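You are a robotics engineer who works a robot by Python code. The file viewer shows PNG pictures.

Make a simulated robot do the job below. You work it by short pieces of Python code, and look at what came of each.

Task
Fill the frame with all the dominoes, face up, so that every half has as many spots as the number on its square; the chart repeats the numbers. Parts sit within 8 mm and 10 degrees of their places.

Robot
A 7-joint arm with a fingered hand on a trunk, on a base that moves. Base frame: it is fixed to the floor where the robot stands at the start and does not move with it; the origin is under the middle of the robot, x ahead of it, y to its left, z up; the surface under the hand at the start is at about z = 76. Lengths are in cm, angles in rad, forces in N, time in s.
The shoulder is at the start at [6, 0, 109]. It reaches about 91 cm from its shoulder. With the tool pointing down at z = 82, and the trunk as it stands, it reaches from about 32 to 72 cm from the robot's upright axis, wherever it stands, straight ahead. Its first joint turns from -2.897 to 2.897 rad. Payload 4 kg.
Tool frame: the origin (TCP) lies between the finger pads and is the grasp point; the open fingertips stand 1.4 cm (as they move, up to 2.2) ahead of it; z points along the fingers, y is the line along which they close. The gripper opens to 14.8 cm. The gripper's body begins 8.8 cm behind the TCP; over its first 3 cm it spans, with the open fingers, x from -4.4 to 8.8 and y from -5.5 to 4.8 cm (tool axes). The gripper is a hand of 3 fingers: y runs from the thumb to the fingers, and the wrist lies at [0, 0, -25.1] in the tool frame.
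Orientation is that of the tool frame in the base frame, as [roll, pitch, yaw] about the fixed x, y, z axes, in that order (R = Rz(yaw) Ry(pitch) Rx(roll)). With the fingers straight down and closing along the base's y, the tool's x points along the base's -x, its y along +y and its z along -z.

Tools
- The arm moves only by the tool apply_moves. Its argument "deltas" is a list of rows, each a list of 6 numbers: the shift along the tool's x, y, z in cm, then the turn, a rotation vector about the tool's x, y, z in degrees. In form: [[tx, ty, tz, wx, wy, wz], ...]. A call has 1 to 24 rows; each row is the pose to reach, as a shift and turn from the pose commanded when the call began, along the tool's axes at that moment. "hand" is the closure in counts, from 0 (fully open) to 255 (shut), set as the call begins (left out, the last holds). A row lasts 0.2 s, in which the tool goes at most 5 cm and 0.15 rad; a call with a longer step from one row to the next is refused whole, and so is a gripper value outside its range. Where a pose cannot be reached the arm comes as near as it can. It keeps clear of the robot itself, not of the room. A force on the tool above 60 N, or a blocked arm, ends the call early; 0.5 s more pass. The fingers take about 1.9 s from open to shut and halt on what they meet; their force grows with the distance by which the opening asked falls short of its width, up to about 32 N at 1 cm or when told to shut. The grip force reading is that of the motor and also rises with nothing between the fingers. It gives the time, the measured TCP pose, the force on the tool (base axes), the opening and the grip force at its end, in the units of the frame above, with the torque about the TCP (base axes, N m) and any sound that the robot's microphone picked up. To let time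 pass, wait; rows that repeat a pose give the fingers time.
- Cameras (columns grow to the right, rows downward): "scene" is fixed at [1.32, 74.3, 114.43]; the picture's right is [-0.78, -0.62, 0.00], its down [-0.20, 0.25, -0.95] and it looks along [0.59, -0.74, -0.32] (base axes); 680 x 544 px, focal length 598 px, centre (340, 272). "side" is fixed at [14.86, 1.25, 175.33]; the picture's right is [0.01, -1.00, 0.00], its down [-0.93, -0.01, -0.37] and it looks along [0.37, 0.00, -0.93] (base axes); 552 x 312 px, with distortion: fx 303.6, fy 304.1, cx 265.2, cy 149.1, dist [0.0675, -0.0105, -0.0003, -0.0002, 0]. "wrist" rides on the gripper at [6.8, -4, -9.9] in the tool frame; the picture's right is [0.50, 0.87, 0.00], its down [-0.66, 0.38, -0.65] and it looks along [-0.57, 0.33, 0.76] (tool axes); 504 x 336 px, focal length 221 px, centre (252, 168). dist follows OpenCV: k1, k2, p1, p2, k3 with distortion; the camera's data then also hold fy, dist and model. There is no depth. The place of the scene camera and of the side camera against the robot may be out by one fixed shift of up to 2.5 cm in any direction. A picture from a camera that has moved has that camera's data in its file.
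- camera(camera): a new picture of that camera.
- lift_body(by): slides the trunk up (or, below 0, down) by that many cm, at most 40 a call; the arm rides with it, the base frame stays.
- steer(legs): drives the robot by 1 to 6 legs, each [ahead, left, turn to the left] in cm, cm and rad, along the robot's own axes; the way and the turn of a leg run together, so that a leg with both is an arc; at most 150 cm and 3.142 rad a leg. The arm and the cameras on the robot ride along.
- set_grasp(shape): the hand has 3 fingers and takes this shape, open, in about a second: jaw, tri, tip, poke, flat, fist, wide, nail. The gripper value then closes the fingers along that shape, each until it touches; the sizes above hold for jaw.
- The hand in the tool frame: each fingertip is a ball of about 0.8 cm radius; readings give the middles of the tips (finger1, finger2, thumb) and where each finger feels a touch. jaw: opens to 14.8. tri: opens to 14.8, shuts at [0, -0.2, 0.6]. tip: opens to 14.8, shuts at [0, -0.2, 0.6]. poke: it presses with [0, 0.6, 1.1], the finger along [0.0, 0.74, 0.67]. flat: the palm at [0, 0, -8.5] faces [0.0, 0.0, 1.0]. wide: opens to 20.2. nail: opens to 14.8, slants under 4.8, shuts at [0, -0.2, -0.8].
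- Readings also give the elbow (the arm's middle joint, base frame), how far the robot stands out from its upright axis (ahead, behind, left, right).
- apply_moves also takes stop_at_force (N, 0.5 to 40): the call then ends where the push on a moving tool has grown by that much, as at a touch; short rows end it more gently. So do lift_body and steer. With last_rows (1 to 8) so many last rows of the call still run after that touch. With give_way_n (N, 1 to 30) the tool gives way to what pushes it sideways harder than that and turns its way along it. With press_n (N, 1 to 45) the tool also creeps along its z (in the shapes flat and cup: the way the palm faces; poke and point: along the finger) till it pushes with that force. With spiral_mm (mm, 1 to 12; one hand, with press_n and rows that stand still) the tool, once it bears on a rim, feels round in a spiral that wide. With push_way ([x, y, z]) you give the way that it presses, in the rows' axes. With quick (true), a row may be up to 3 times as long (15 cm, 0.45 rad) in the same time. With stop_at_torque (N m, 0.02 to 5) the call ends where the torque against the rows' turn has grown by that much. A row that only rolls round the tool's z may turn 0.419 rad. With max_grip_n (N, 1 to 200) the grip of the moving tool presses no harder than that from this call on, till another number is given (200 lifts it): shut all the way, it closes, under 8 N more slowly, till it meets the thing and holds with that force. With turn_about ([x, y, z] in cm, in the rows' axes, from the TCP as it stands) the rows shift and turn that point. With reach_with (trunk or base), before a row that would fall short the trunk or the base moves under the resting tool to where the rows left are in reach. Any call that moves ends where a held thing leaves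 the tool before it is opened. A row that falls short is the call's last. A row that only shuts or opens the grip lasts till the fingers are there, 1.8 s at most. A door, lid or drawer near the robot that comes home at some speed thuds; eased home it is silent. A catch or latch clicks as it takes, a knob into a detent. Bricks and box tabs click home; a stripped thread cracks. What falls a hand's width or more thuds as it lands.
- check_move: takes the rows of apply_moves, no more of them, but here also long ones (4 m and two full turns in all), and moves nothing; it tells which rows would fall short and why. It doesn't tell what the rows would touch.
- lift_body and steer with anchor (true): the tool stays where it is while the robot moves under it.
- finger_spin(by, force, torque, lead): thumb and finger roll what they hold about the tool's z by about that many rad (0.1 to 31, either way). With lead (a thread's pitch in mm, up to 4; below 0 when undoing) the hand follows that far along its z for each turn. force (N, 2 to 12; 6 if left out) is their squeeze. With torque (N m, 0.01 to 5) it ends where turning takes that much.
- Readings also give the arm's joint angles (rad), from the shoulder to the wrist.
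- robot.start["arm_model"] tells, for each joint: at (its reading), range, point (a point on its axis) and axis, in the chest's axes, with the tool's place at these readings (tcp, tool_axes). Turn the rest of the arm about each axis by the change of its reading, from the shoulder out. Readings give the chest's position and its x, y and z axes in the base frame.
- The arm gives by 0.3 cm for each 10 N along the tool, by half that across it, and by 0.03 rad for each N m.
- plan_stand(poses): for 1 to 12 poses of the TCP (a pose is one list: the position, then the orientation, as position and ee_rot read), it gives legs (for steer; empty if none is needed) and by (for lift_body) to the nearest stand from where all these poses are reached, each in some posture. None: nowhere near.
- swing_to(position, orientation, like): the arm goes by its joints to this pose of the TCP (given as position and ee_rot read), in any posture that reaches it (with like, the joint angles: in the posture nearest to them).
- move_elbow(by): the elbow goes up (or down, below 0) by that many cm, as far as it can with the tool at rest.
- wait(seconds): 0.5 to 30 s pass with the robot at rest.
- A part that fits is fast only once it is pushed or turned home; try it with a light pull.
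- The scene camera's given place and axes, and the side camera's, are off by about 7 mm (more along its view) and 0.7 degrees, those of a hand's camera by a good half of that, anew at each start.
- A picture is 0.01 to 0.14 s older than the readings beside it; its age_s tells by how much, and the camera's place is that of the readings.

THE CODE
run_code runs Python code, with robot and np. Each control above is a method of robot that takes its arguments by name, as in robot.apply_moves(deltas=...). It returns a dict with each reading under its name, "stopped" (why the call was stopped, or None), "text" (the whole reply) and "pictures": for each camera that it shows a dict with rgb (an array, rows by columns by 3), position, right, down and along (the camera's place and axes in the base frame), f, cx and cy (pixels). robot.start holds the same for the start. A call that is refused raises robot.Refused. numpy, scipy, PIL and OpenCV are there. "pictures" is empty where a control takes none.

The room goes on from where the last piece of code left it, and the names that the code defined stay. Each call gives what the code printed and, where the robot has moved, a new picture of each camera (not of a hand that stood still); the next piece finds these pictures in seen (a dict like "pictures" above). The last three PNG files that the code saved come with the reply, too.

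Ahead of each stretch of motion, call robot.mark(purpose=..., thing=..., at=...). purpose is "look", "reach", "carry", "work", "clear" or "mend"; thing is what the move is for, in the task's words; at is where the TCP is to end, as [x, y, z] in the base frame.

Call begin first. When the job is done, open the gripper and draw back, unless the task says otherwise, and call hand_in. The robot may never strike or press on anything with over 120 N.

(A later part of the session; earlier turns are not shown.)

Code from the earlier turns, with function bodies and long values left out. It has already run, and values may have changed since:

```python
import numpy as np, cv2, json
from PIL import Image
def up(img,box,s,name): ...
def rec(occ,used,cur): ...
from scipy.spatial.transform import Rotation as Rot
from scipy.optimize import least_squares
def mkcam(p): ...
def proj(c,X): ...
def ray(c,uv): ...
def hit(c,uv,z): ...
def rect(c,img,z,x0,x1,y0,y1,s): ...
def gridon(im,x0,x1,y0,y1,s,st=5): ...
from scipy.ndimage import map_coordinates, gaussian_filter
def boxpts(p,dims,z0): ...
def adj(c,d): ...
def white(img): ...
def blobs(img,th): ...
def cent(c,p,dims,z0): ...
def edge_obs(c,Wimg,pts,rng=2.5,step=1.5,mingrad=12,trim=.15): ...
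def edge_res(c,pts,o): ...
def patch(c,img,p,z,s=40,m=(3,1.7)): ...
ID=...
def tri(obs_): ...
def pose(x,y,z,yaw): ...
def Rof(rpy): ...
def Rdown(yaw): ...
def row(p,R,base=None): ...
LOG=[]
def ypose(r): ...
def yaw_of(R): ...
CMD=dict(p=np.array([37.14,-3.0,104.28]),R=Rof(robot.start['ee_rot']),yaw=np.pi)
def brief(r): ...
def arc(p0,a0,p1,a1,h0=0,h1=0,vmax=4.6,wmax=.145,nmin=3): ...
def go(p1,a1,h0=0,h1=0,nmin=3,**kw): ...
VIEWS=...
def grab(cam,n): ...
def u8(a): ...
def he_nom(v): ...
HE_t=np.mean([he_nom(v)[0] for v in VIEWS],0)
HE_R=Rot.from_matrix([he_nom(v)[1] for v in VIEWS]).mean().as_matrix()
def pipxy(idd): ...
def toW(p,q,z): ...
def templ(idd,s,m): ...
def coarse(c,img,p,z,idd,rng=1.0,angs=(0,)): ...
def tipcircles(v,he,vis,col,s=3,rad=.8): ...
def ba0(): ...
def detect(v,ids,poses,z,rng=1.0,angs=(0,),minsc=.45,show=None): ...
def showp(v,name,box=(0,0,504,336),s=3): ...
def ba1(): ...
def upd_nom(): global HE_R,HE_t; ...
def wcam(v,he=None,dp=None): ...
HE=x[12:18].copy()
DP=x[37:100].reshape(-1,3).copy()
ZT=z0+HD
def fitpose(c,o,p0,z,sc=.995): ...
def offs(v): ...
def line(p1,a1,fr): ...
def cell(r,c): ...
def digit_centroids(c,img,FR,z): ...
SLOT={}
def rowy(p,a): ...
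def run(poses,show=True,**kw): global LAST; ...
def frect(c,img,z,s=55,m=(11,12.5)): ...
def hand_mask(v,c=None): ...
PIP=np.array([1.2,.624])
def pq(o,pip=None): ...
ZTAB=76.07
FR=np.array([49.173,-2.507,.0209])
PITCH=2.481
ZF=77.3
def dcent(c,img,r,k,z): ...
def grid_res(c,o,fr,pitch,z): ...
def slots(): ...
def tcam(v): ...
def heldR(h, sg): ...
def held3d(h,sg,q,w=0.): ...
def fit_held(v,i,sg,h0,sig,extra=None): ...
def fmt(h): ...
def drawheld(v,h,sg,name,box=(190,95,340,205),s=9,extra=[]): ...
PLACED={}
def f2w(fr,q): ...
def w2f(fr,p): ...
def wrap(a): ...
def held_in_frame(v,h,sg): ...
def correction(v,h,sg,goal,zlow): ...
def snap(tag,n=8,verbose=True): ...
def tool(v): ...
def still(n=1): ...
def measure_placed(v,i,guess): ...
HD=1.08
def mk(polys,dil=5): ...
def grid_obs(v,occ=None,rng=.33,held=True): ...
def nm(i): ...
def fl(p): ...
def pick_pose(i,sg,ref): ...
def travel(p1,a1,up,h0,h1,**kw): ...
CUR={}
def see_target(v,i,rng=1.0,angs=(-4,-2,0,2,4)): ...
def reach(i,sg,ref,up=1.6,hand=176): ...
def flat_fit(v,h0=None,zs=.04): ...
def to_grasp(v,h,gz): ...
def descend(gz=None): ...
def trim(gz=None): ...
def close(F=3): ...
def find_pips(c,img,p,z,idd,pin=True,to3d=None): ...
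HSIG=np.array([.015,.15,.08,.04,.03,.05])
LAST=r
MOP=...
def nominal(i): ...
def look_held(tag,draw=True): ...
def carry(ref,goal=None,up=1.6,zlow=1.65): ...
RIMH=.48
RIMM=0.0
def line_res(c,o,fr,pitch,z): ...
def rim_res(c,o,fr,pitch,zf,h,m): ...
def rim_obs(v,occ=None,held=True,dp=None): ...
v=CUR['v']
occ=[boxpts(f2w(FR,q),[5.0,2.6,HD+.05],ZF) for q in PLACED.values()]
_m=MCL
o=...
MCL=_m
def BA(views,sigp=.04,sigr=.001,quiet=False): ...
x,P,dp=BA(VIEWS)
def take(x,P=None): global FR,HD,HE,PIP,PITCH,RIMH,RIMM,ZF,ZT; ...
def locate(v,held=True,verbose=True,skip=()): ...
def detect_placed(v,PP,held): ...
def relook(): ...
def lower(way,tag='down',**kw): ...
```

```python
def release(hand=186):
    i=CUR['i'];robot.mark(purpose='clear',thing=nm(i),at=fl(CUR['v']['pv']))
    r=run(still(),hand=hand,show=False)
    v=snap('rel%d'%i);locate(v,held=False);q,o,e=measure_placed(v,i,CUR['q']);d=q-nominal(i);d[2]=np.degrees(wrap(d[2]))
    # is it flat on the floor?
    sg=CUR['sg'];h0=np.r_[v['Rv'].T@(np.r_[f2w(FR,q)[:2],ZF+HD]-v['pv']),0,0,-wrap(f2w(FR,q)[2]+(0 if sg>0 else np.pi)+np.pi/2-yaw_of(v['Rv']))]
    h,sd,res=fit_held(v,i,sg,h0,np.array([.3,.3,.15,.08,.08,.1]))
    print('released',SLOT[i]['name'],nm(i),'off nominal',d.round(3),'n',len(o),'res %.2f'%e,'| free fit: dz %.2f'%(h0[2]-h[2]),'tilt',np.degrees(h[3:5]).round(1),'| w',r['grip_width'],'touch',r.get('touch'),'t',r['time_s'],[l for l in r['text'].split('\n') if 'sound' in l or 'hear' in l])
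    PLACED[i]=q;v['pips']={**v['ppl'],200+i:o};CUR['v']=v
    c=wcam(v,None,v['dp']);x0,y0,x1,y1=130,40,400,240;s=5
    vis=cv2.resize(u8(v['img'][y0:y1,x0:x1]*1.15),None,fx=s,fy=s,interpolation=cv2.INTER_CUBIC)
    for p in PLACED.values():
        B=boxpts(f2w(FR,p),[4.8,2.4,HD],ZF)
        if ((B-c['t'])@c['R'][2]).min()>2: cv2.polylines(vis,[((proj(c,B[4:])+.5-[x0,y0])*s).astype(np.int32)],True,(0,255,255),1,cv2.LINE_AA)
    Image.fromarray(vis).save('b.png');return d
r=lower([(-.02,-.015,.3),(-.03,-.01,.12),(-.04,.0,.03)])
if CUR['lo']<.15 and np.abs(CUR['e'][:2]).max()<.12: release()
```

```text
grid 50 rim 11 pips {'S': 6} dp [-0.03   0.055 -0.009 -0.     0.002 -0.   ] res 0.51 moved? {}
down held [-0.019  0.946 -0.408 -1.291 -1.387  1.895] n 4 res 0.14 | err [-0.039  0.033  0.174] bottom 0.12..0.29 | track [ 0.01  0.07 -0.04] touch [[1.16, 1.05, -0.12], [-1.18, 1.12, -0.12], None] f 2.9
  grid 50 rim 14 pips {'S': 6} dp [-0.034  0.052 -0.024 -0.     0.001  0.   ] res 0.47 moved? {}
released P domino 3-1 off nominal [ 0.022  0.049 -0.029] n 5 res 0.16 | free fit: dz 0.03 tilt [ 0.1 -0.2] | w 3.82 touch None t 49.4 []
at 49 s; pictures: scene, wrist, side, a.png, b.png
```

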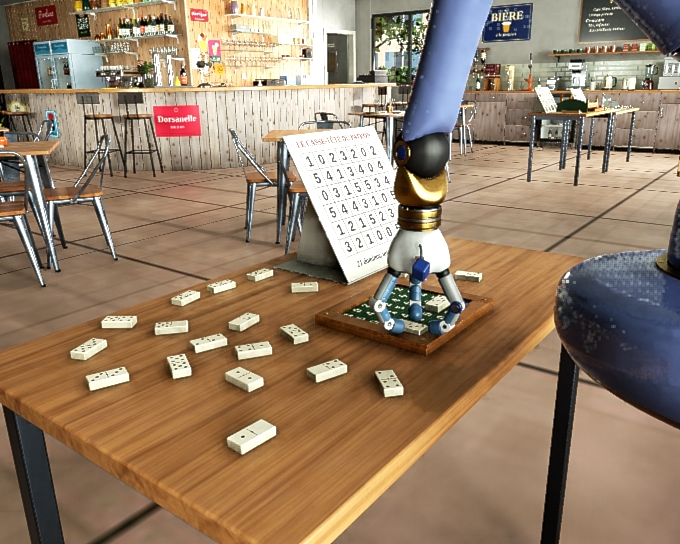

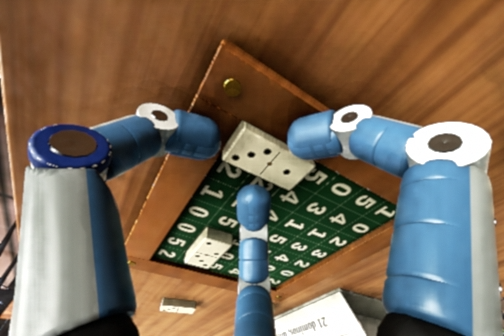

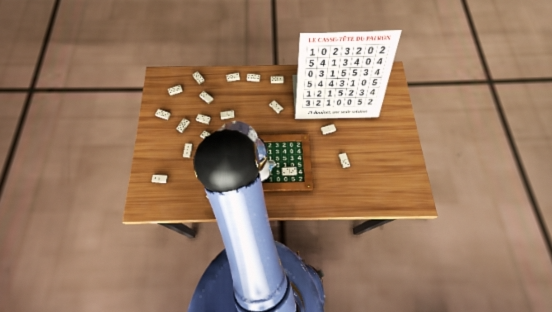

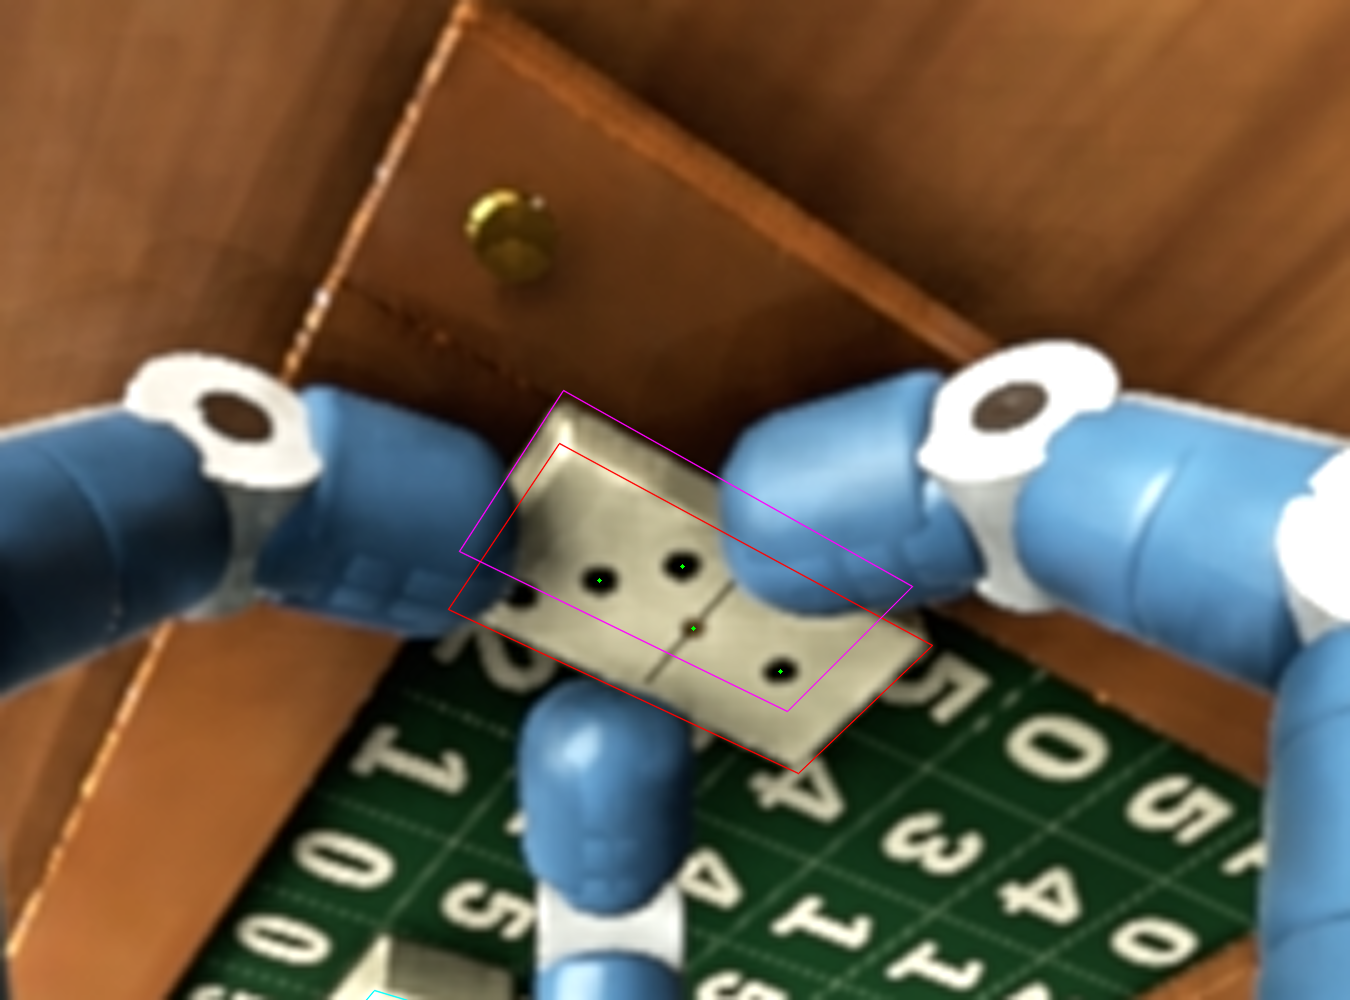

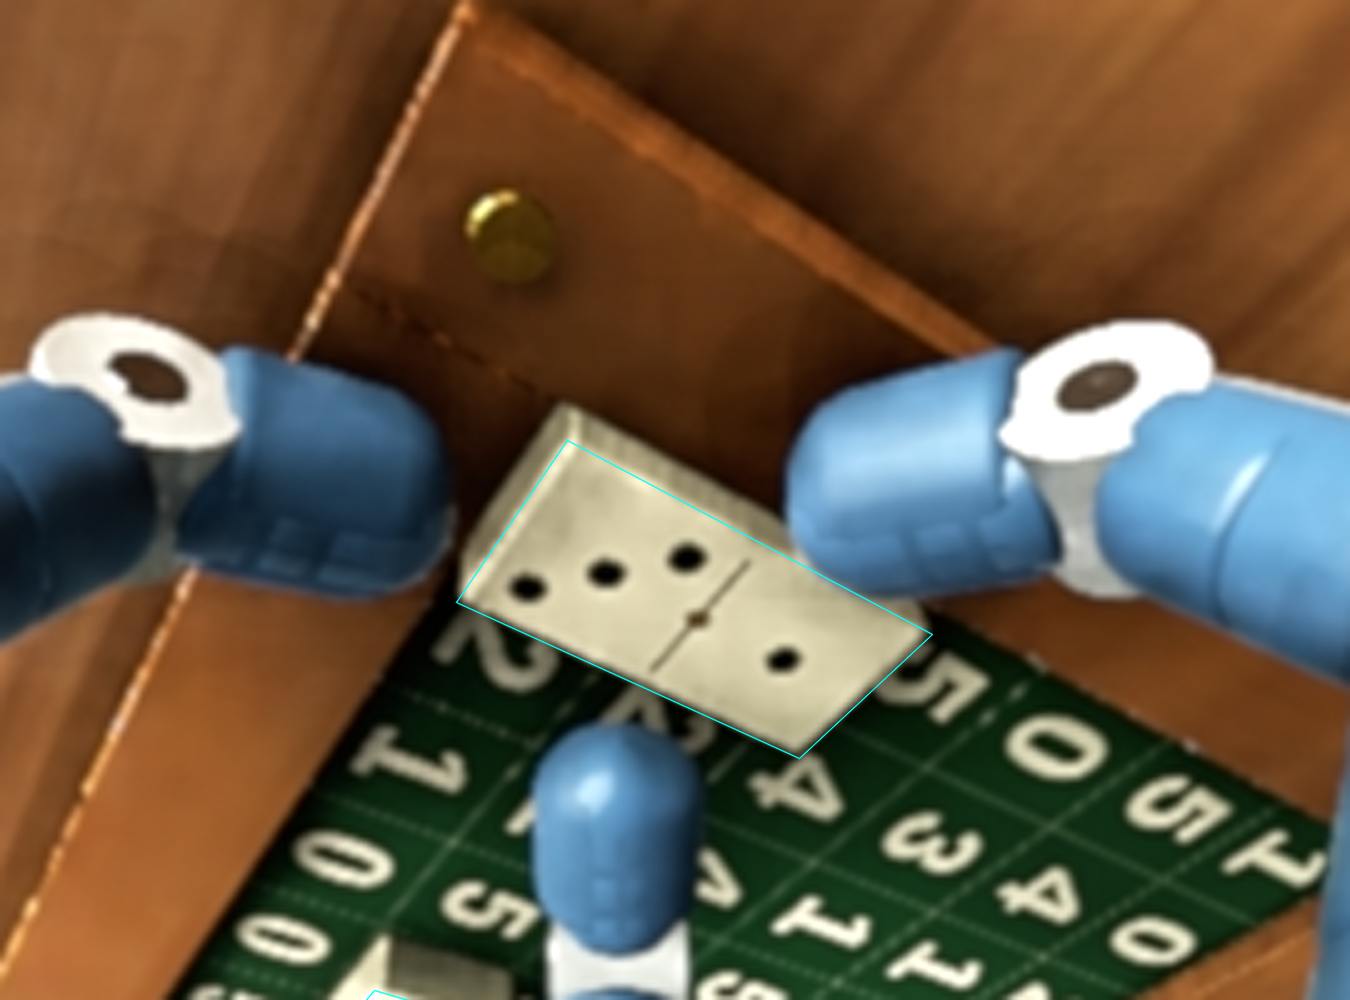

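```python
GZ=-.47;GY=.97;OFF=np.array([0,.04,-.04])
def pick_pose(i,sg,ref):
    a=DP[i,2]+(0 if sg>0 else np.pi)+np.pi/2;a=ref+wrap(a-ref)
    return DP[i,:2]-GY*np.array([np.sin(a),-np.cos(a)]),a
def to_grasp(v,h,gz):
    R=tool(v)[1];c,s=np.cos(h[5]),np.sin(h[5]);d=R@np.array([h[0]+GY*s,h[1]-GY*c,0]);d[2]=-(h[2]-gz)
    return d,-h[5]
def clearance(i,sg):
    xy,a=pick_pose(i,sg,0);th=a-np.pi/2;best=(9,None)
    for k in(np.pi,np.pi/3,-np.pi/3):
        pts=xy+np.linspace(2.2,5.3,12)[:,None]*[np.cos(th+k),np.sin(th+k)]
        for j in range(21):
            if j==i or j in PLACED: continue
            q=np.array([w2f(DP[j],[*p,0])[:2] for p in pts]);d=np.linalg.norm(np.maximum(abs(q)-[2.4,1.2],0),axis=1).min()-1.1
            if d<best[0]: best=(round(d,1),j)
        q=np.array([w2f(FR,[*p,0])[:2] for p in pts]);d=np.linalg.norm(np.maximum(abs(q)-[9.95,11.2],0),axis=1).min()-1.1
        if d<best[0]: best=(round(d,1),'frame')
    return best
for i in range(21):
    if i not in PLACED: print(i,SLOT[i]['name'],'+',clearance(i,1),'-',clearance(i,-1))
def travel(p1,a1,up,h0,h1,**kw):
    p0=CMD['p'].copy();a0=CMD['yaw'];ps=[]
    if up>0: ps=[(p0+[0,0,up*.35],a0),(p0+[0,0,up],a0)]
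    ps+=arc(p0+[0,0,up],a0,p1,a1,h0,h1);ps.append(ps[-1])
    while len(ps)>24:
        k=24 if len(ps)>27 else 20
        r=run(ps[:k],show=False,**kw);ps=ps[k:]
        if r['stopped']: return r
    return run(ps,show=False,**kw)
def reach(i,sg,ref,up=1.3,hand=181):
    xy,a=pick_pose(i,sg,np.radians(ref));CUR.clear();CUR.update(i=i,sg=sg);t=np.r_[xy,78.2]-OFF
    robot.mark(purpose='reach',thing=nm(i),at=fl([*xy,ZT+GZ]))
    r=travel(t,a,up,3,4.5,hand=hand)
    v=snap('hover%d'%i);p,sc,o,e=see_target(v,i)
    print('hover',nm(i),'score %.2f'%sc,'pips',len(o),'of',sum(ID[i])+1,'err %.2f'%e,'shift',(p-DP[i]).round(3),'track',(tool(v)[0]-CMD['p']).round(2),'q',r['joint angles'])
    ok=sc>.55 and e<1 and r['stopped'] is None
    if ok: DP[i]=p
    CUR['v']=v;return ok
def descend(gz=None):
    gz=gz or GZ;i=CUR['i'];v=CUR['v'];h,sd,res=flat_fit(v);d,da=to_grasp(v,h,gz)
    trk=tool(v)[0]-CMD['p']
    robot.mark(purpose='reach',thing=nm(i),at=fl(tool(v)[0]+d))
    r=run(line(CMD['p']+d+.5*(trk-OFF),CMD['yaw']+da,[.35,.72,.93,1]),show=False)
    v=snap('low%d'%i);h,sd,res=flat_fit(v,np.array([0,GY,0,0,0,0.]));CUR.update(v=v,h=h)
    print('low',fmt(h),'n',len(v['heldo']),'res %.2f'%(np.abs(res).max() if len(res) else -1),'z by reading %.2f'%(tool(v)[0][2]-ZT),'track',(tool(v)[0]-CMD['p']).round(2),'F',r['contact_force'],r.get('touch'))
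    return len(v['heldo'])>=min(2,sum(ID[i])+1) and np.abs(res).max()<1
def pick(F=3):
    if not descend(): return False
    for k in range(2):
        h=CUR['h']
        if abs(h[2]-GZ)>.08 or abs(h[0])>.13 or abs(h[1]-GY)>.15: trim()
    r=close(F);drawheld(CUR['v'],CUR['h'],CUR['sg'],'b.png',box=(180,100,340,220),s=6);return True
ok=reach(8,1,162)
if ok: pick()
```

```text
0 N + (np.float64(7.0), 3) - (np.float64(4.9), 4)
2 E + (np.float64(1.7), 3) - (np.float64(3.0), 3)
3 B + (np.float64(3.6), 2) - (np.float64(1.1), 2)
4 R + (np.float64(2.0), 5) - (np.float64(2.0), 7)
5 K + (np.float64(-0.4), 6) - (np.float64(1.7), 7)
6 J + (np.float64(-0.4), 'frame') - (np.float64(-0.8), 5)
7 L + (np.float64(1.0), 10) - (np.float64(1.0), 10)
8 Q + (np.float64(1.1), 9) - (np.float64(-0.7), 5)
9 F + (np.float64(-0.8), 8) - (np.float64(1.6), 6)
10 D + (np.float64(0.4), 7) - (np.float64(3.8), 12)
11 I + (np.float64(1.5), 9) - (np.float64(1.3), 13)
12 M + (np.float64(5.0), 10) - (np.float64(1.6), 13)
13 O + (np.float64(0.5), 11) - (np.float64(2.3), 12)
14 U + (np.float64(3.0), 15) - (np.float64(-1.1), 15)
15 H + (np.float64(-0.6), 16) - (np.float64(-1.1), 14)
16 A + (np.float64(3.7), 18) - (np.float64(-0.6), 15)
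18 C + (np.float64(5.2), 16) - (np.float64(5.6), 16)
19 T + (np.float64(0.4), 'frame') - (np.float64(4.6), 20)
20 G + (np.float64(5.8), 'frame') - (np.float64(4.0), 19)
hover domino 2-2 score 0.68 pips 4 of 5 err 0.10 shift [-0.06   0.028  0.003] track [-0.16 -0.01 -0.08] q [-0.398, 1.281, -0.066, 0.775, 0.077, 1.084, -0.909]
low [-0.007  1.021 -0.428  0.313 -0.021 -0.153] n 5 res 0.07 z by reading -0.47 track [-0.   -0.01 -0.07] F [0.4, -0.6, 0.8] None
grip [-0.084  1.012 -0.424  0.42  -0.141 -2.088] res 0.13 w 2.44 f 3.3 tips [[1.75, 0.93, -0.83], [-1.86, 1.05, -0.79], [0.01, -1.94, -0.83]] touch [[1.11, 0.95, -0.05], [-1.35, 1.26, 0.07], [-0.02, -1.4, -0.3]] mean F [-0.02, 0.19, 0.02] t 55.1
at 55 s; pictures: scene, wrist, side, b.png
```

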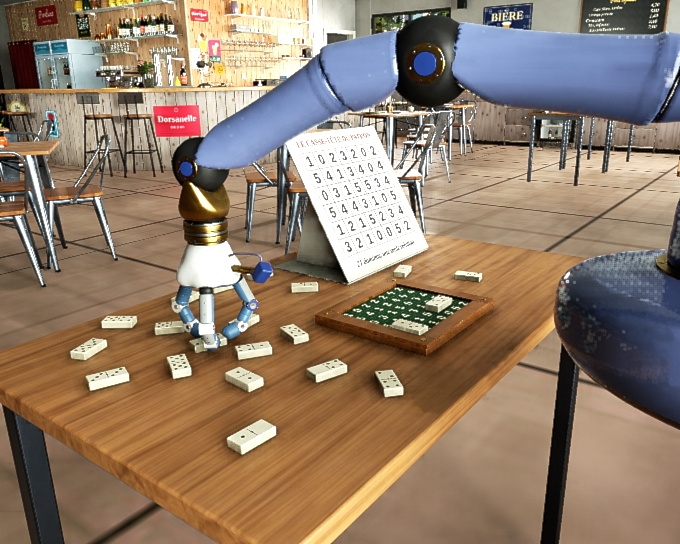

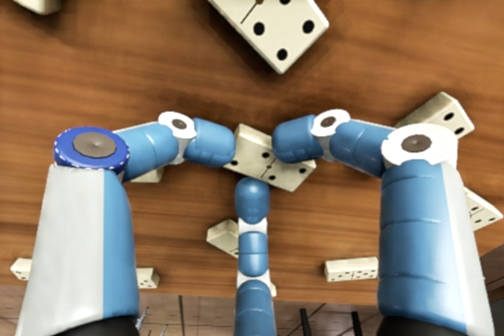

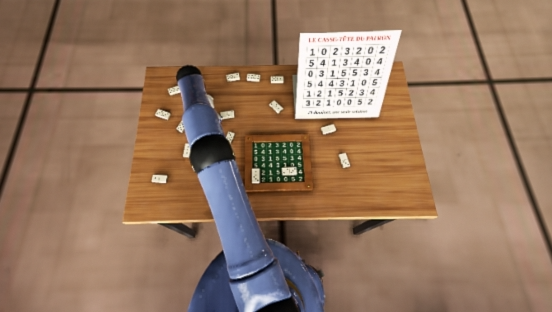

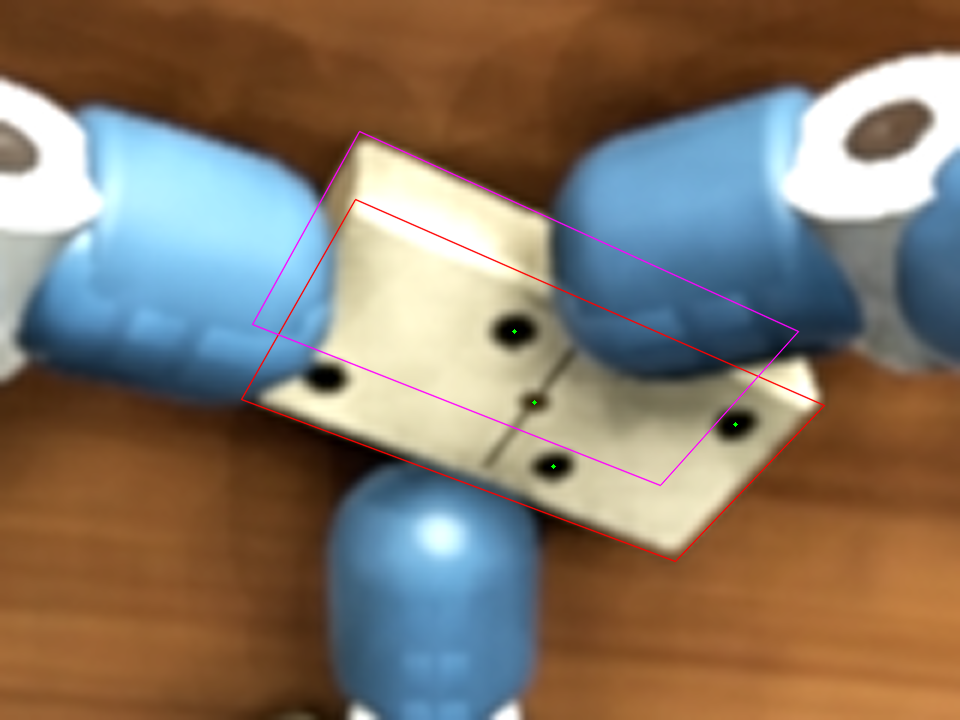

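```python
def carry(ref,goal=None,up=1.5,zlow=1.7):
    i,sg=CUR['i'],CUR['sg'];goal=nominal(i) if goal is None else np.array(goal,float);CUR['goal']=goal;h=CUR['h']
    a=FR[2]+goal[2]+(0 if sg>0 else np.pi)+np.pi/2+h[5];a=np.radians(ref)+wrap(a-np.radians(ref))
    t=np.r_[f2w(FR,goal)[:2]-(Rdown(a)@h[:3])[:2],ZF+zlow+HD+h[2]]
    robot.mark(purpose='carry',thing=nm(i),at=fl(t-[0,0,zlow-.5]))
    r=travel(t-OFF,a,up,4,3.5)
    if r['stopped']: return False
    look_held('over');return True
def approach(z=1.25,trust=.5):
    v=CUR['v'];trk=v['pv']-CMD['p'];t,a,d=correction(v,CUR['h'],CUR['sg'],CUR['goal'],z)
    r=run(line(t+(1-trust)*(trk-OFF),a,[.6,1]),show=False);look_held('near');return r
def gaps(q,i):
    """smallest gap on each side (+x,-x,+y,-y) to walls and placed dominoes, for a domino at q"""
    def cor(p): return boxpts(p,[4.8,2.4,0],0)[:4,:2]
    A=cor(q);out={}
    def side(B,ax,s):  # the two corners of B on that side, sorted along the other axis
        k=np.argsort(s*B[:,ax])[2:];e=B[k];return e[np.argsort(e[:,1-ax])]
    for name,ax,s,wall in(('+x',0,1,3*PITCH),('-x',0,-1,3*PITCH),('+y',1,1,3.5*PITCH),('-y',1,-1,3.5*PITCH)):
        e=side(A,ax,s);g=(wall-(s*e[:,ax]).max(),'wall')
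        for j,p in PLACED.items():
            if j==i: continue
            f=side(cor(p),ax,-s);lo=max(e[0,1-ax],f[0,1-ax]);hi=min(e[1,1-ax],f[1,1-ax])
            if hi-lo<.5 or s*(p[ax]-q[ax])<0: continue
            d=min(s*(np.interp(u,f[:,1-ax],f[:,ax])-np.interp(u,e[:,1-ax],e[:,ax])) for u in(lo,hi))
            if d<g[0]: g=(d,SLOT[j]['name'])
        if g[0]<1: out[name]=(round(float(g[0]),3),g[1])
    return out
if carry(91,nominal(8)+[0,.05,0]):
    approach();print(gaps(CUR['q'],8))
```

```text
grid 38 rim 5 pips {'S': 1} dp [ 0.062 -0.011 -0.027 -0.     0.001  0.002] res 0.51 moved? {}
over held [-0.089  0.968 -0.433  0.342 -0.909 -1.732] n 4 res 0.12 | err [ 0.064  0.127 -0.388] bottom 1.29..1.37 | track [ 0.01  0.15 -0.42] touch [[1.09, 0.98, 0.02], [-1.28, 1.12, -0.14], None] f 2.7
  grid 39 rim 5 pips {'S': 1} dp [-0.03  -0.054 -0.04  -0.     0.001  0.002] res 0.51 moved? {}
near held [-0.089  0.968 -0.432  0.384 -0.902 -1.684] n 4 res 0.15 | err [ 0.055 -0.008  0.152] bottom 1.16..1.25 | track [ 0.06  0.09 -0.32] touch [[1.08, 0.99, -0.07], [-1.32, 1.11, 0.02], None] f 2.5
{'-x': (0.135, 'wall'), '+y': (0.083, 'P')}
at 60 s; pictures: scene, wrist, side, a.png
```

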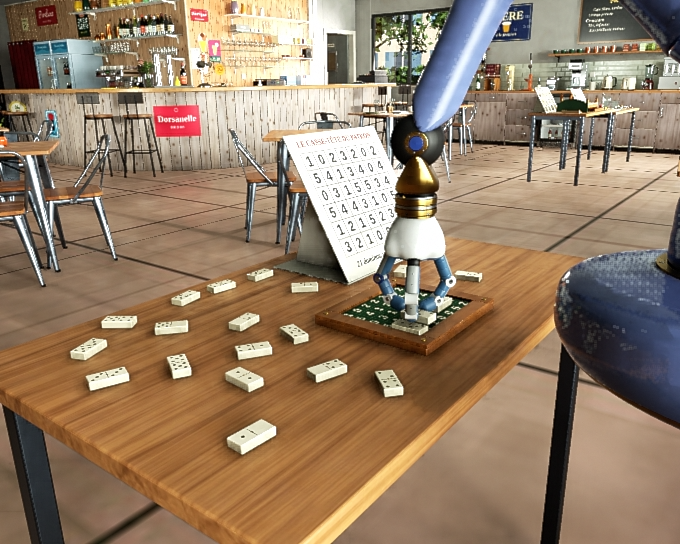

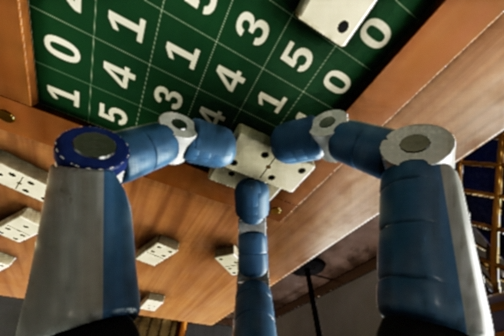

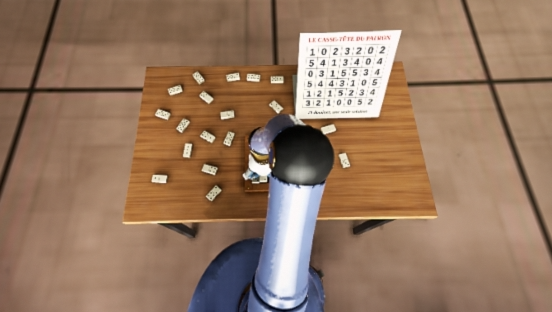

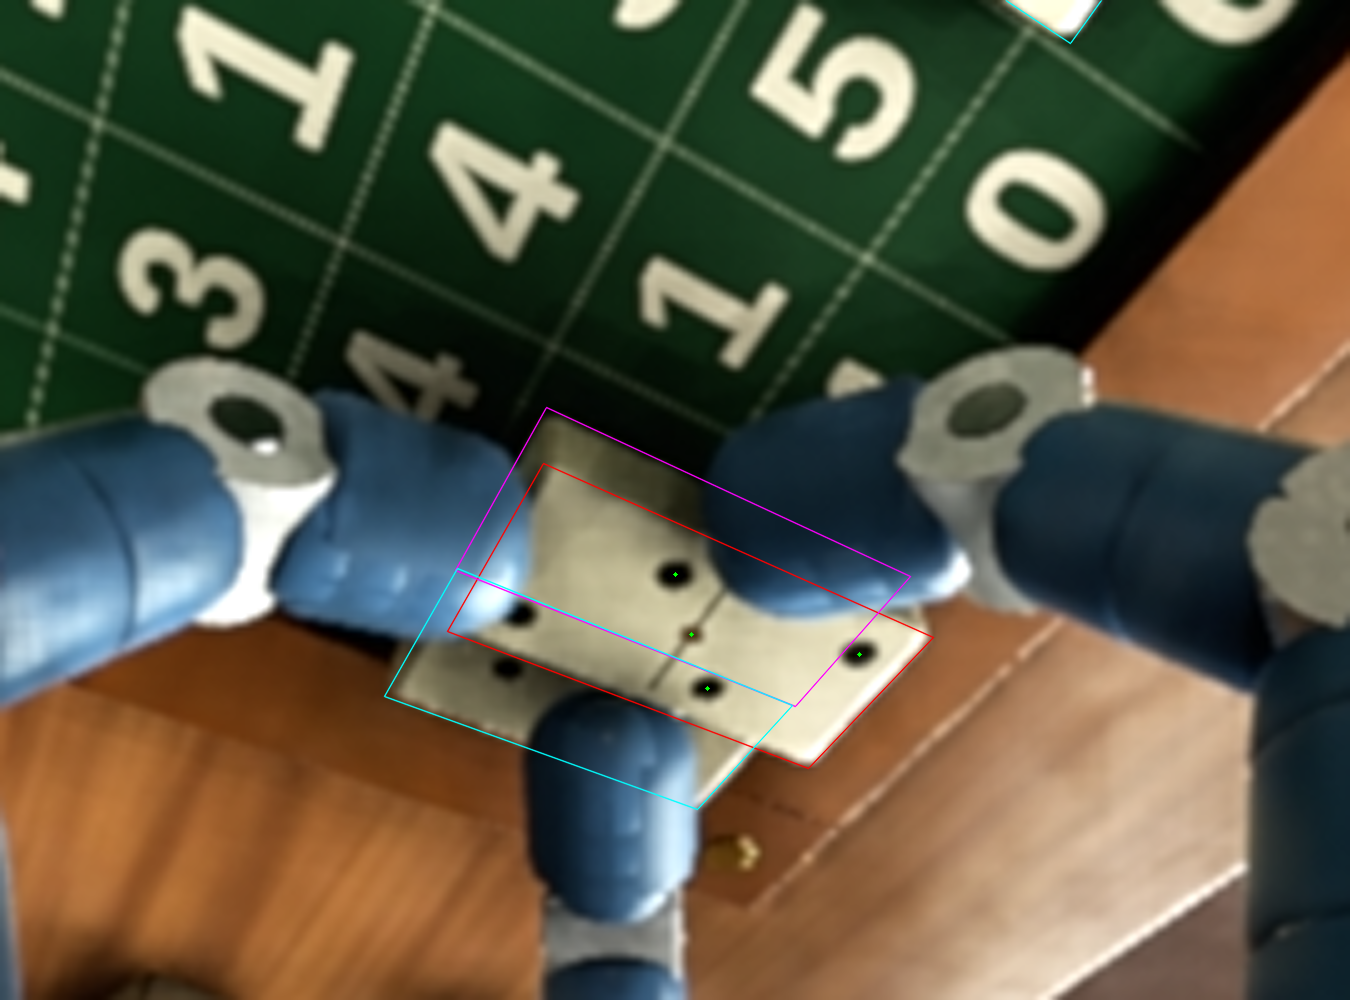

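```python
def zrel():
    h=CUR['h'];return HD-(h[2]+HD-.07)+.07-(CUR['hi']-CUR['lo'])/2
z=zrel();print(z)
r=lower([(.01,-.01,1.0),(0,0,.75),(0,0,z)]);print(gaps(CUR['q'],8),LAST['contact_force'])
if CUR['lo']<z+.15 and min(g[0] for g in gaps(CUR['q'],8).values())>0: release();print(gaps(PLACED[8],8))
```

```text
0.5295719109554897
  grid 35 rim 4 pips {'S': 1, 'P': 1} dp [-0.006  0.    -0.028 -0.     0.001  0.002] res 0.56 moved? {}
down held [-0.089  0.968 -0.434  0.376 -0.945 -1.705] n 4 res 0.14 | err [-0.107 -0.138  0.089] bottom 0.69..0.78 | track [-0.04 -0.05 -0.15] touch [[1.1, 1.09, 0.03], [-1.29, 1.17, 0.01], None] f 3.2
{'-x': (-0.025, 'wall'), '+y': (0.216, 'P')} [0.0, -0.8, 0.0]
at 60 s; pictures: scene, wrist, side, a.png
```

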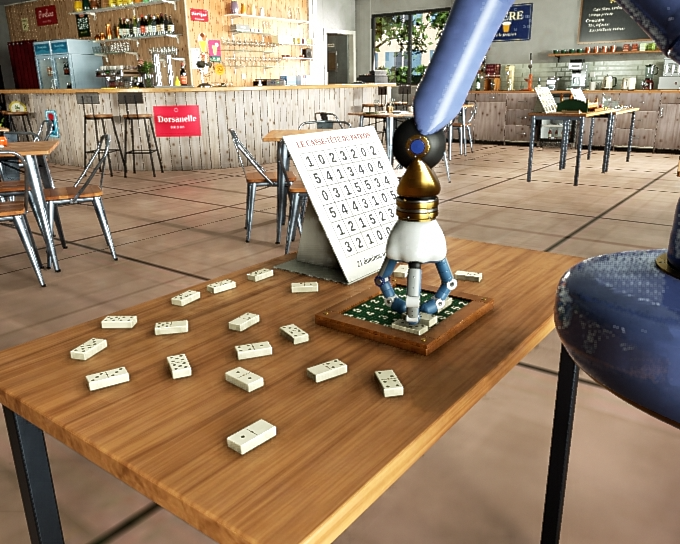

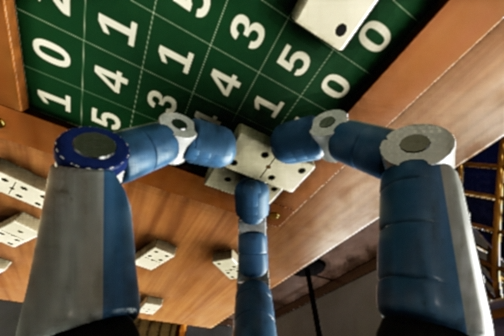

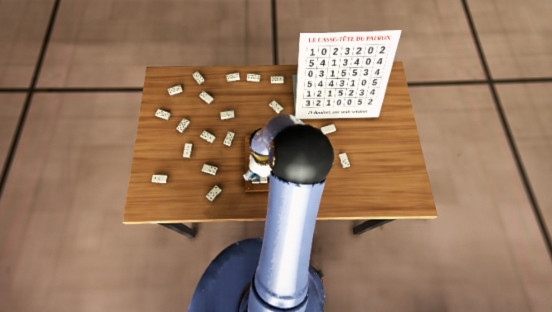

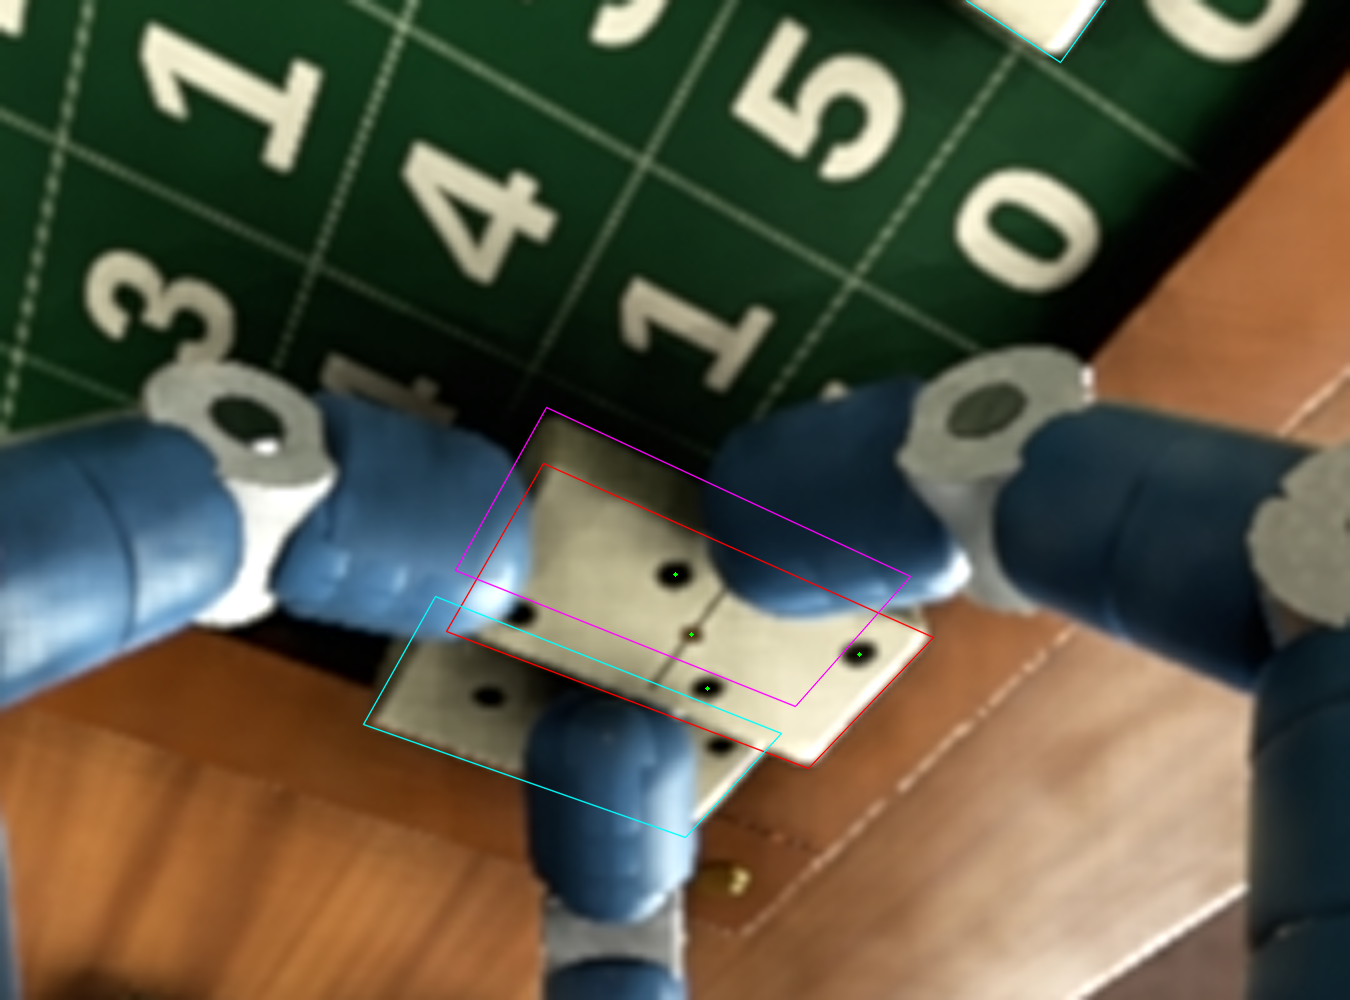

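```python
r=lower([(.02,-.01,.66),(.02,0,.56),(.02,0,.54)]);print(gaps(CUR['q'],8),LAST['contact_force'])
for c_,r_ in LOG[-4:]: print(r_['time_s'],r_['joint angles'],r_['chest position'],r_['trunk travel left (down, up)'])
if CUR['lo']<z+.15 and min(g[0] for g in gaps(CUR['q'],8).values())>0.02: release();print(gaps(PLACED[8],8))
```

```text
grid 35 rim 6 pips {'S': 1} dp [-0.015  0.01  -0.048  0.     0.     0.   ] res 0.57 moved? {}
down held [-0.087  0.978 -0.415 -0.256 -1.222 -1.517] n 4 res 0.11 | err [ 0.051  0.051 -0.106] bottom 0.46..0.54 | track [ 0.01  0.   -0.22] touch [[1.11, 1.01, 0.0], [-1.38, 1.07, 0.0], [-0.29, -1.32, -0.22]] f 3.2
{'-x': (0.132, 'wall'), '+y': (0.028, 'P')} [-0.7, -1.6, -0.5]
59.1 [0.204, 0.698, 0.311, 2.096, -0.496, 0.415, -2.635] [-0.03, 0.02, 109.01] [-52.5, 6.5]
59.5 [0.208, 0.702, 0.311, 2.096, -0.501, 0.412, -2.644] [-0.02, 0.01, 109.01] [-52.5, 6.5]
60.4 [0.204, 0.71, 0.3, 2.1, -0.508, 0.398, -2.639] [-0.03, 0.02, 109.01] [-52.5, 6.5]
61.4 [0.195, 0.719, 0.298, 2.091, -0.51, 0.398, -2.632] [-0.03, 0.0, 109.01] [-52.5, 6.5]
  grid 31 rim 5 pips {'S': 1, 'P': 2} dp [-0.015  0.036 -0.054 -0.001  0.001  0.002] res 0.6 moved? {}
released Q domino 2-2 off nominal [-0.028 -0.056 -1.065] n 4 res 0.11 | free fit: dz 0.03 tilt [-0.5  0.2] | w 3.88 touch None t 62.5 []
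{'-x': (0.034, 'wall'), '+y': (0.145, 'P')}
at 62 s; pictures: scene, wrist, side, a.png, b.png
```

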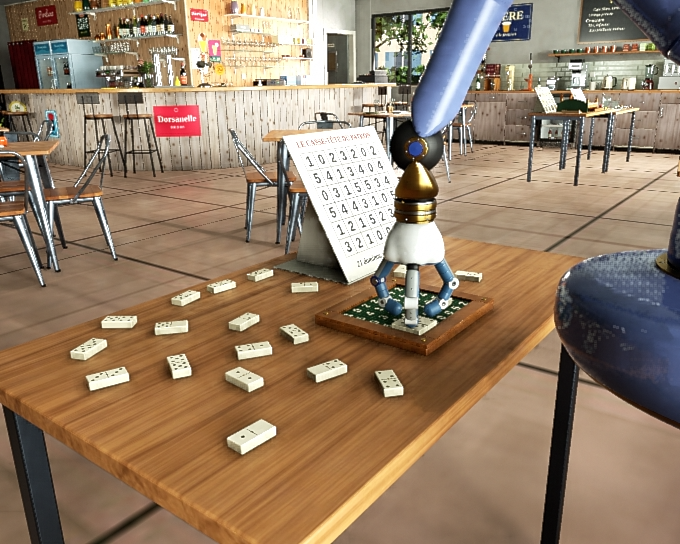

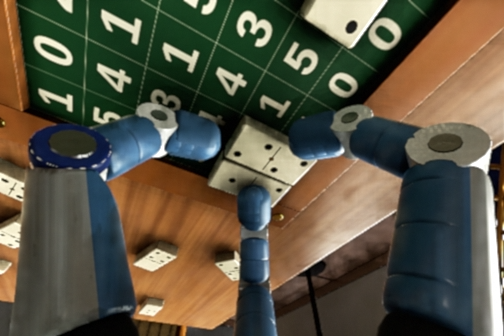

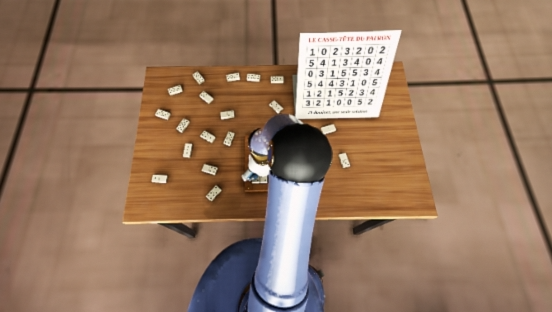

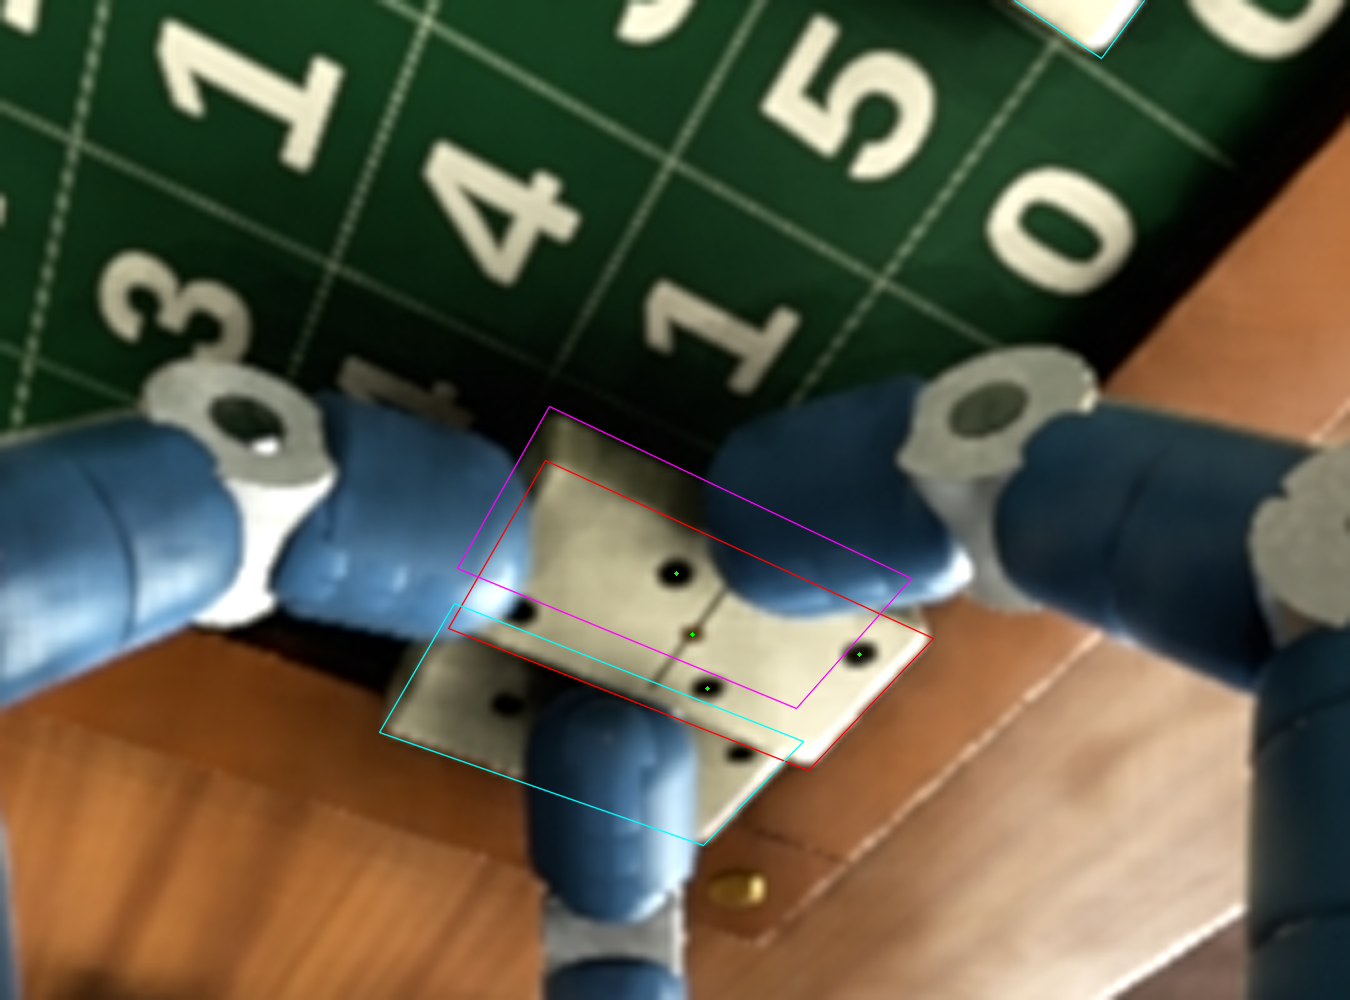

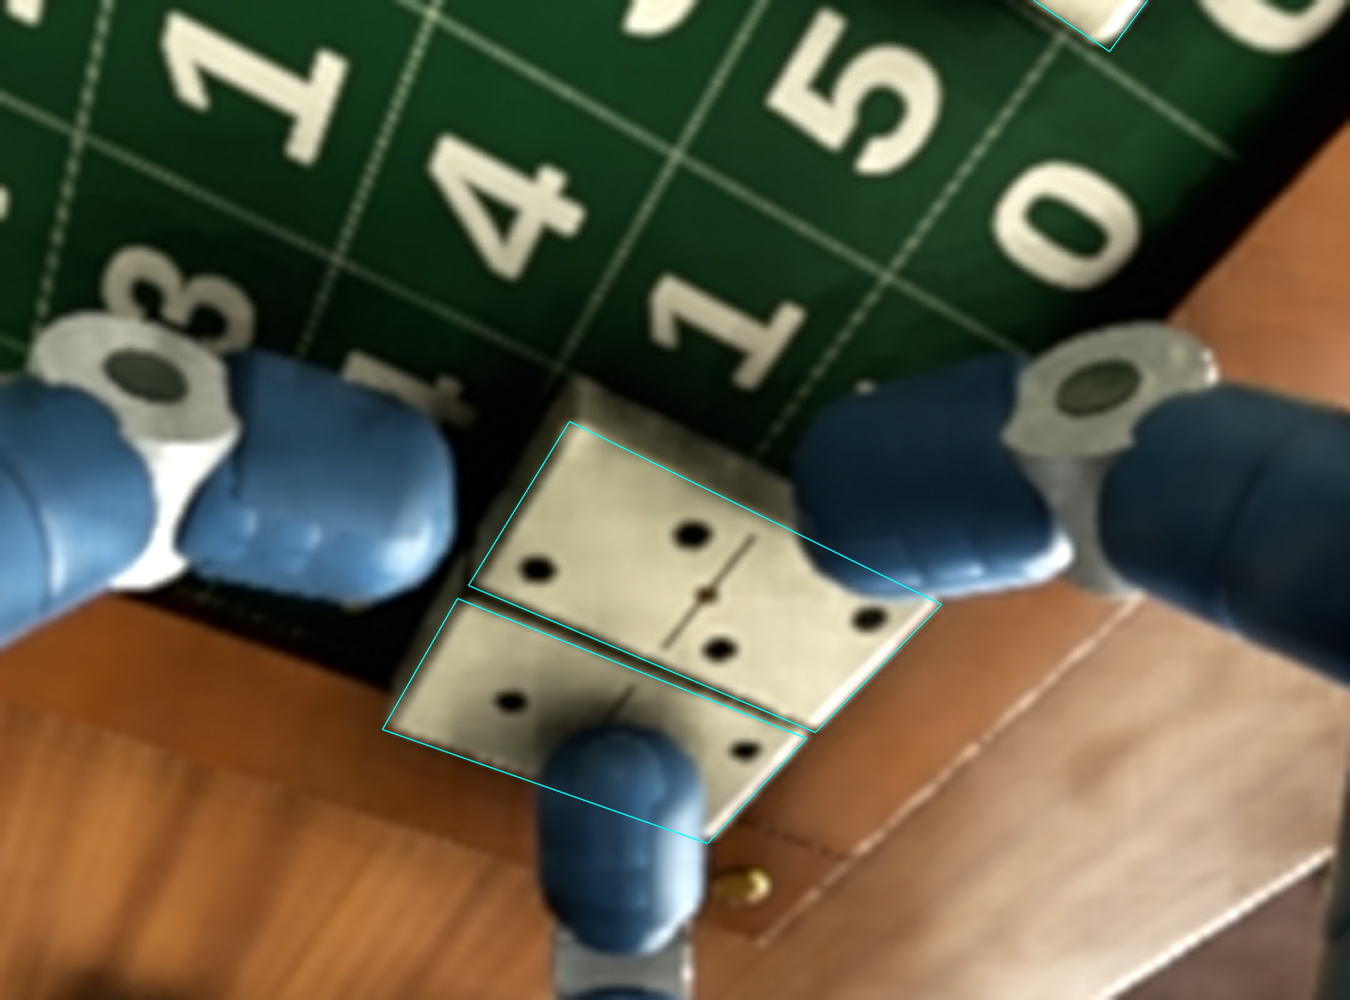

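```python
OFF=np.array([0,.02,-.1])
def orient(i,sg,ref):
    a=FR[2]+SLOT[i]['ang']+(0 if sg>0 else np.pi)+np.pi/2
    if abs(wrap(a-np.radians(ref)))>1:
        assert ID[i][0]==ID[i][1],'wrong way round';SLOT[i]['ang']=wrap(SLOT[i]['ang']+np.pi)
_carry=carry
def carry(ref,off=(0,0,0),up=1.5,zlow=1.85):
    orient(CUR['i'],CUR['sg'],ref);return _carry(ref,nominal(CUR['i'])+off,up,zlow)
ok=reach(4,-1,265)
if ok and pick():
    if carry(271,(0.02,-.1,0)):
        approach();print(gaps(CUR['q'],4))
```

```text
hover domino 1-1 score 0.63 pips 3 of 3 err 0.07 shift [-0.047 -0.052 -0.008] track [-0.07 -0.07  0.02] q [-0.342, 1.042, 0.321, 1.335, -0.38, 0.822, -2.302]
low [ 0.037  0.953 -0.597 -0.144  0.128 -0.105] n 3 res 0.10 z by reading -0.60 track [ 0.02  0.07 -0.15] F [0.0, 0.2, 0.1] None
trimmed [ 0.068  0.968 -0.443 -0.117  0.112 -0.087]
grip [-0.017  0.969 -0.435 -0.041  0.112 -0.243] res 0.12 w 2.42 f 3.1 tips [[1.82, 0.86, -0.86], [-1.9, 1.05, -0.66], [-0.05, -1.89, -0.93]] touch [[1.24, 1.13, 0.02], [-1.2, 1.1, -0.02], [-0.04, -1.4, -0.12]] mean F [0.12, -0.15, 0.45] t 68.4
  grid 30 rim 6 pips {'S': 4, 'P': 2} dp [-0.03  -0.052 -0.047 -0.001  0.     0.   ] res 0.54 moved? {}
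over held [-0.018  0.941 -0.413  0.992  0.111 -0.03 ] n 3 res 0.11 | err [-0.105 -0.084 -0.275] bottom 1.45..1.56 | track [-0.15 -0.07 -0.42] touch [[1.25, 1.12, 0.02], [-1.14, 1.09, -0.11], [-0.04, -1.45, -0.22]] f 2.9
  grid 31 rim 6 pips {'S': 4, 'P': 2, 'Q': 1} dp [-0.046  0.067  0.028  0.     0.     0.002] res 0.51 moved? {}
near held [-0.018  0.942 -0.41   1.44   0.111  0.166] n 3 res 0.13 | err [ 0.047 -0.009  0.037] bottom 1.20..1.34 | track [-0.03 -0.03 -0.29] touch [[1.22, 1.15, 0.05], [-1.2, 1.11, -0.02], [0.06, -1.44, -0.16]] f 3.0
{'-x': (0.149, 'wall'), '+y': (0.09, 'Q')}
at 72 s; pictures: scene, wrist, side, b.png, a.png
```

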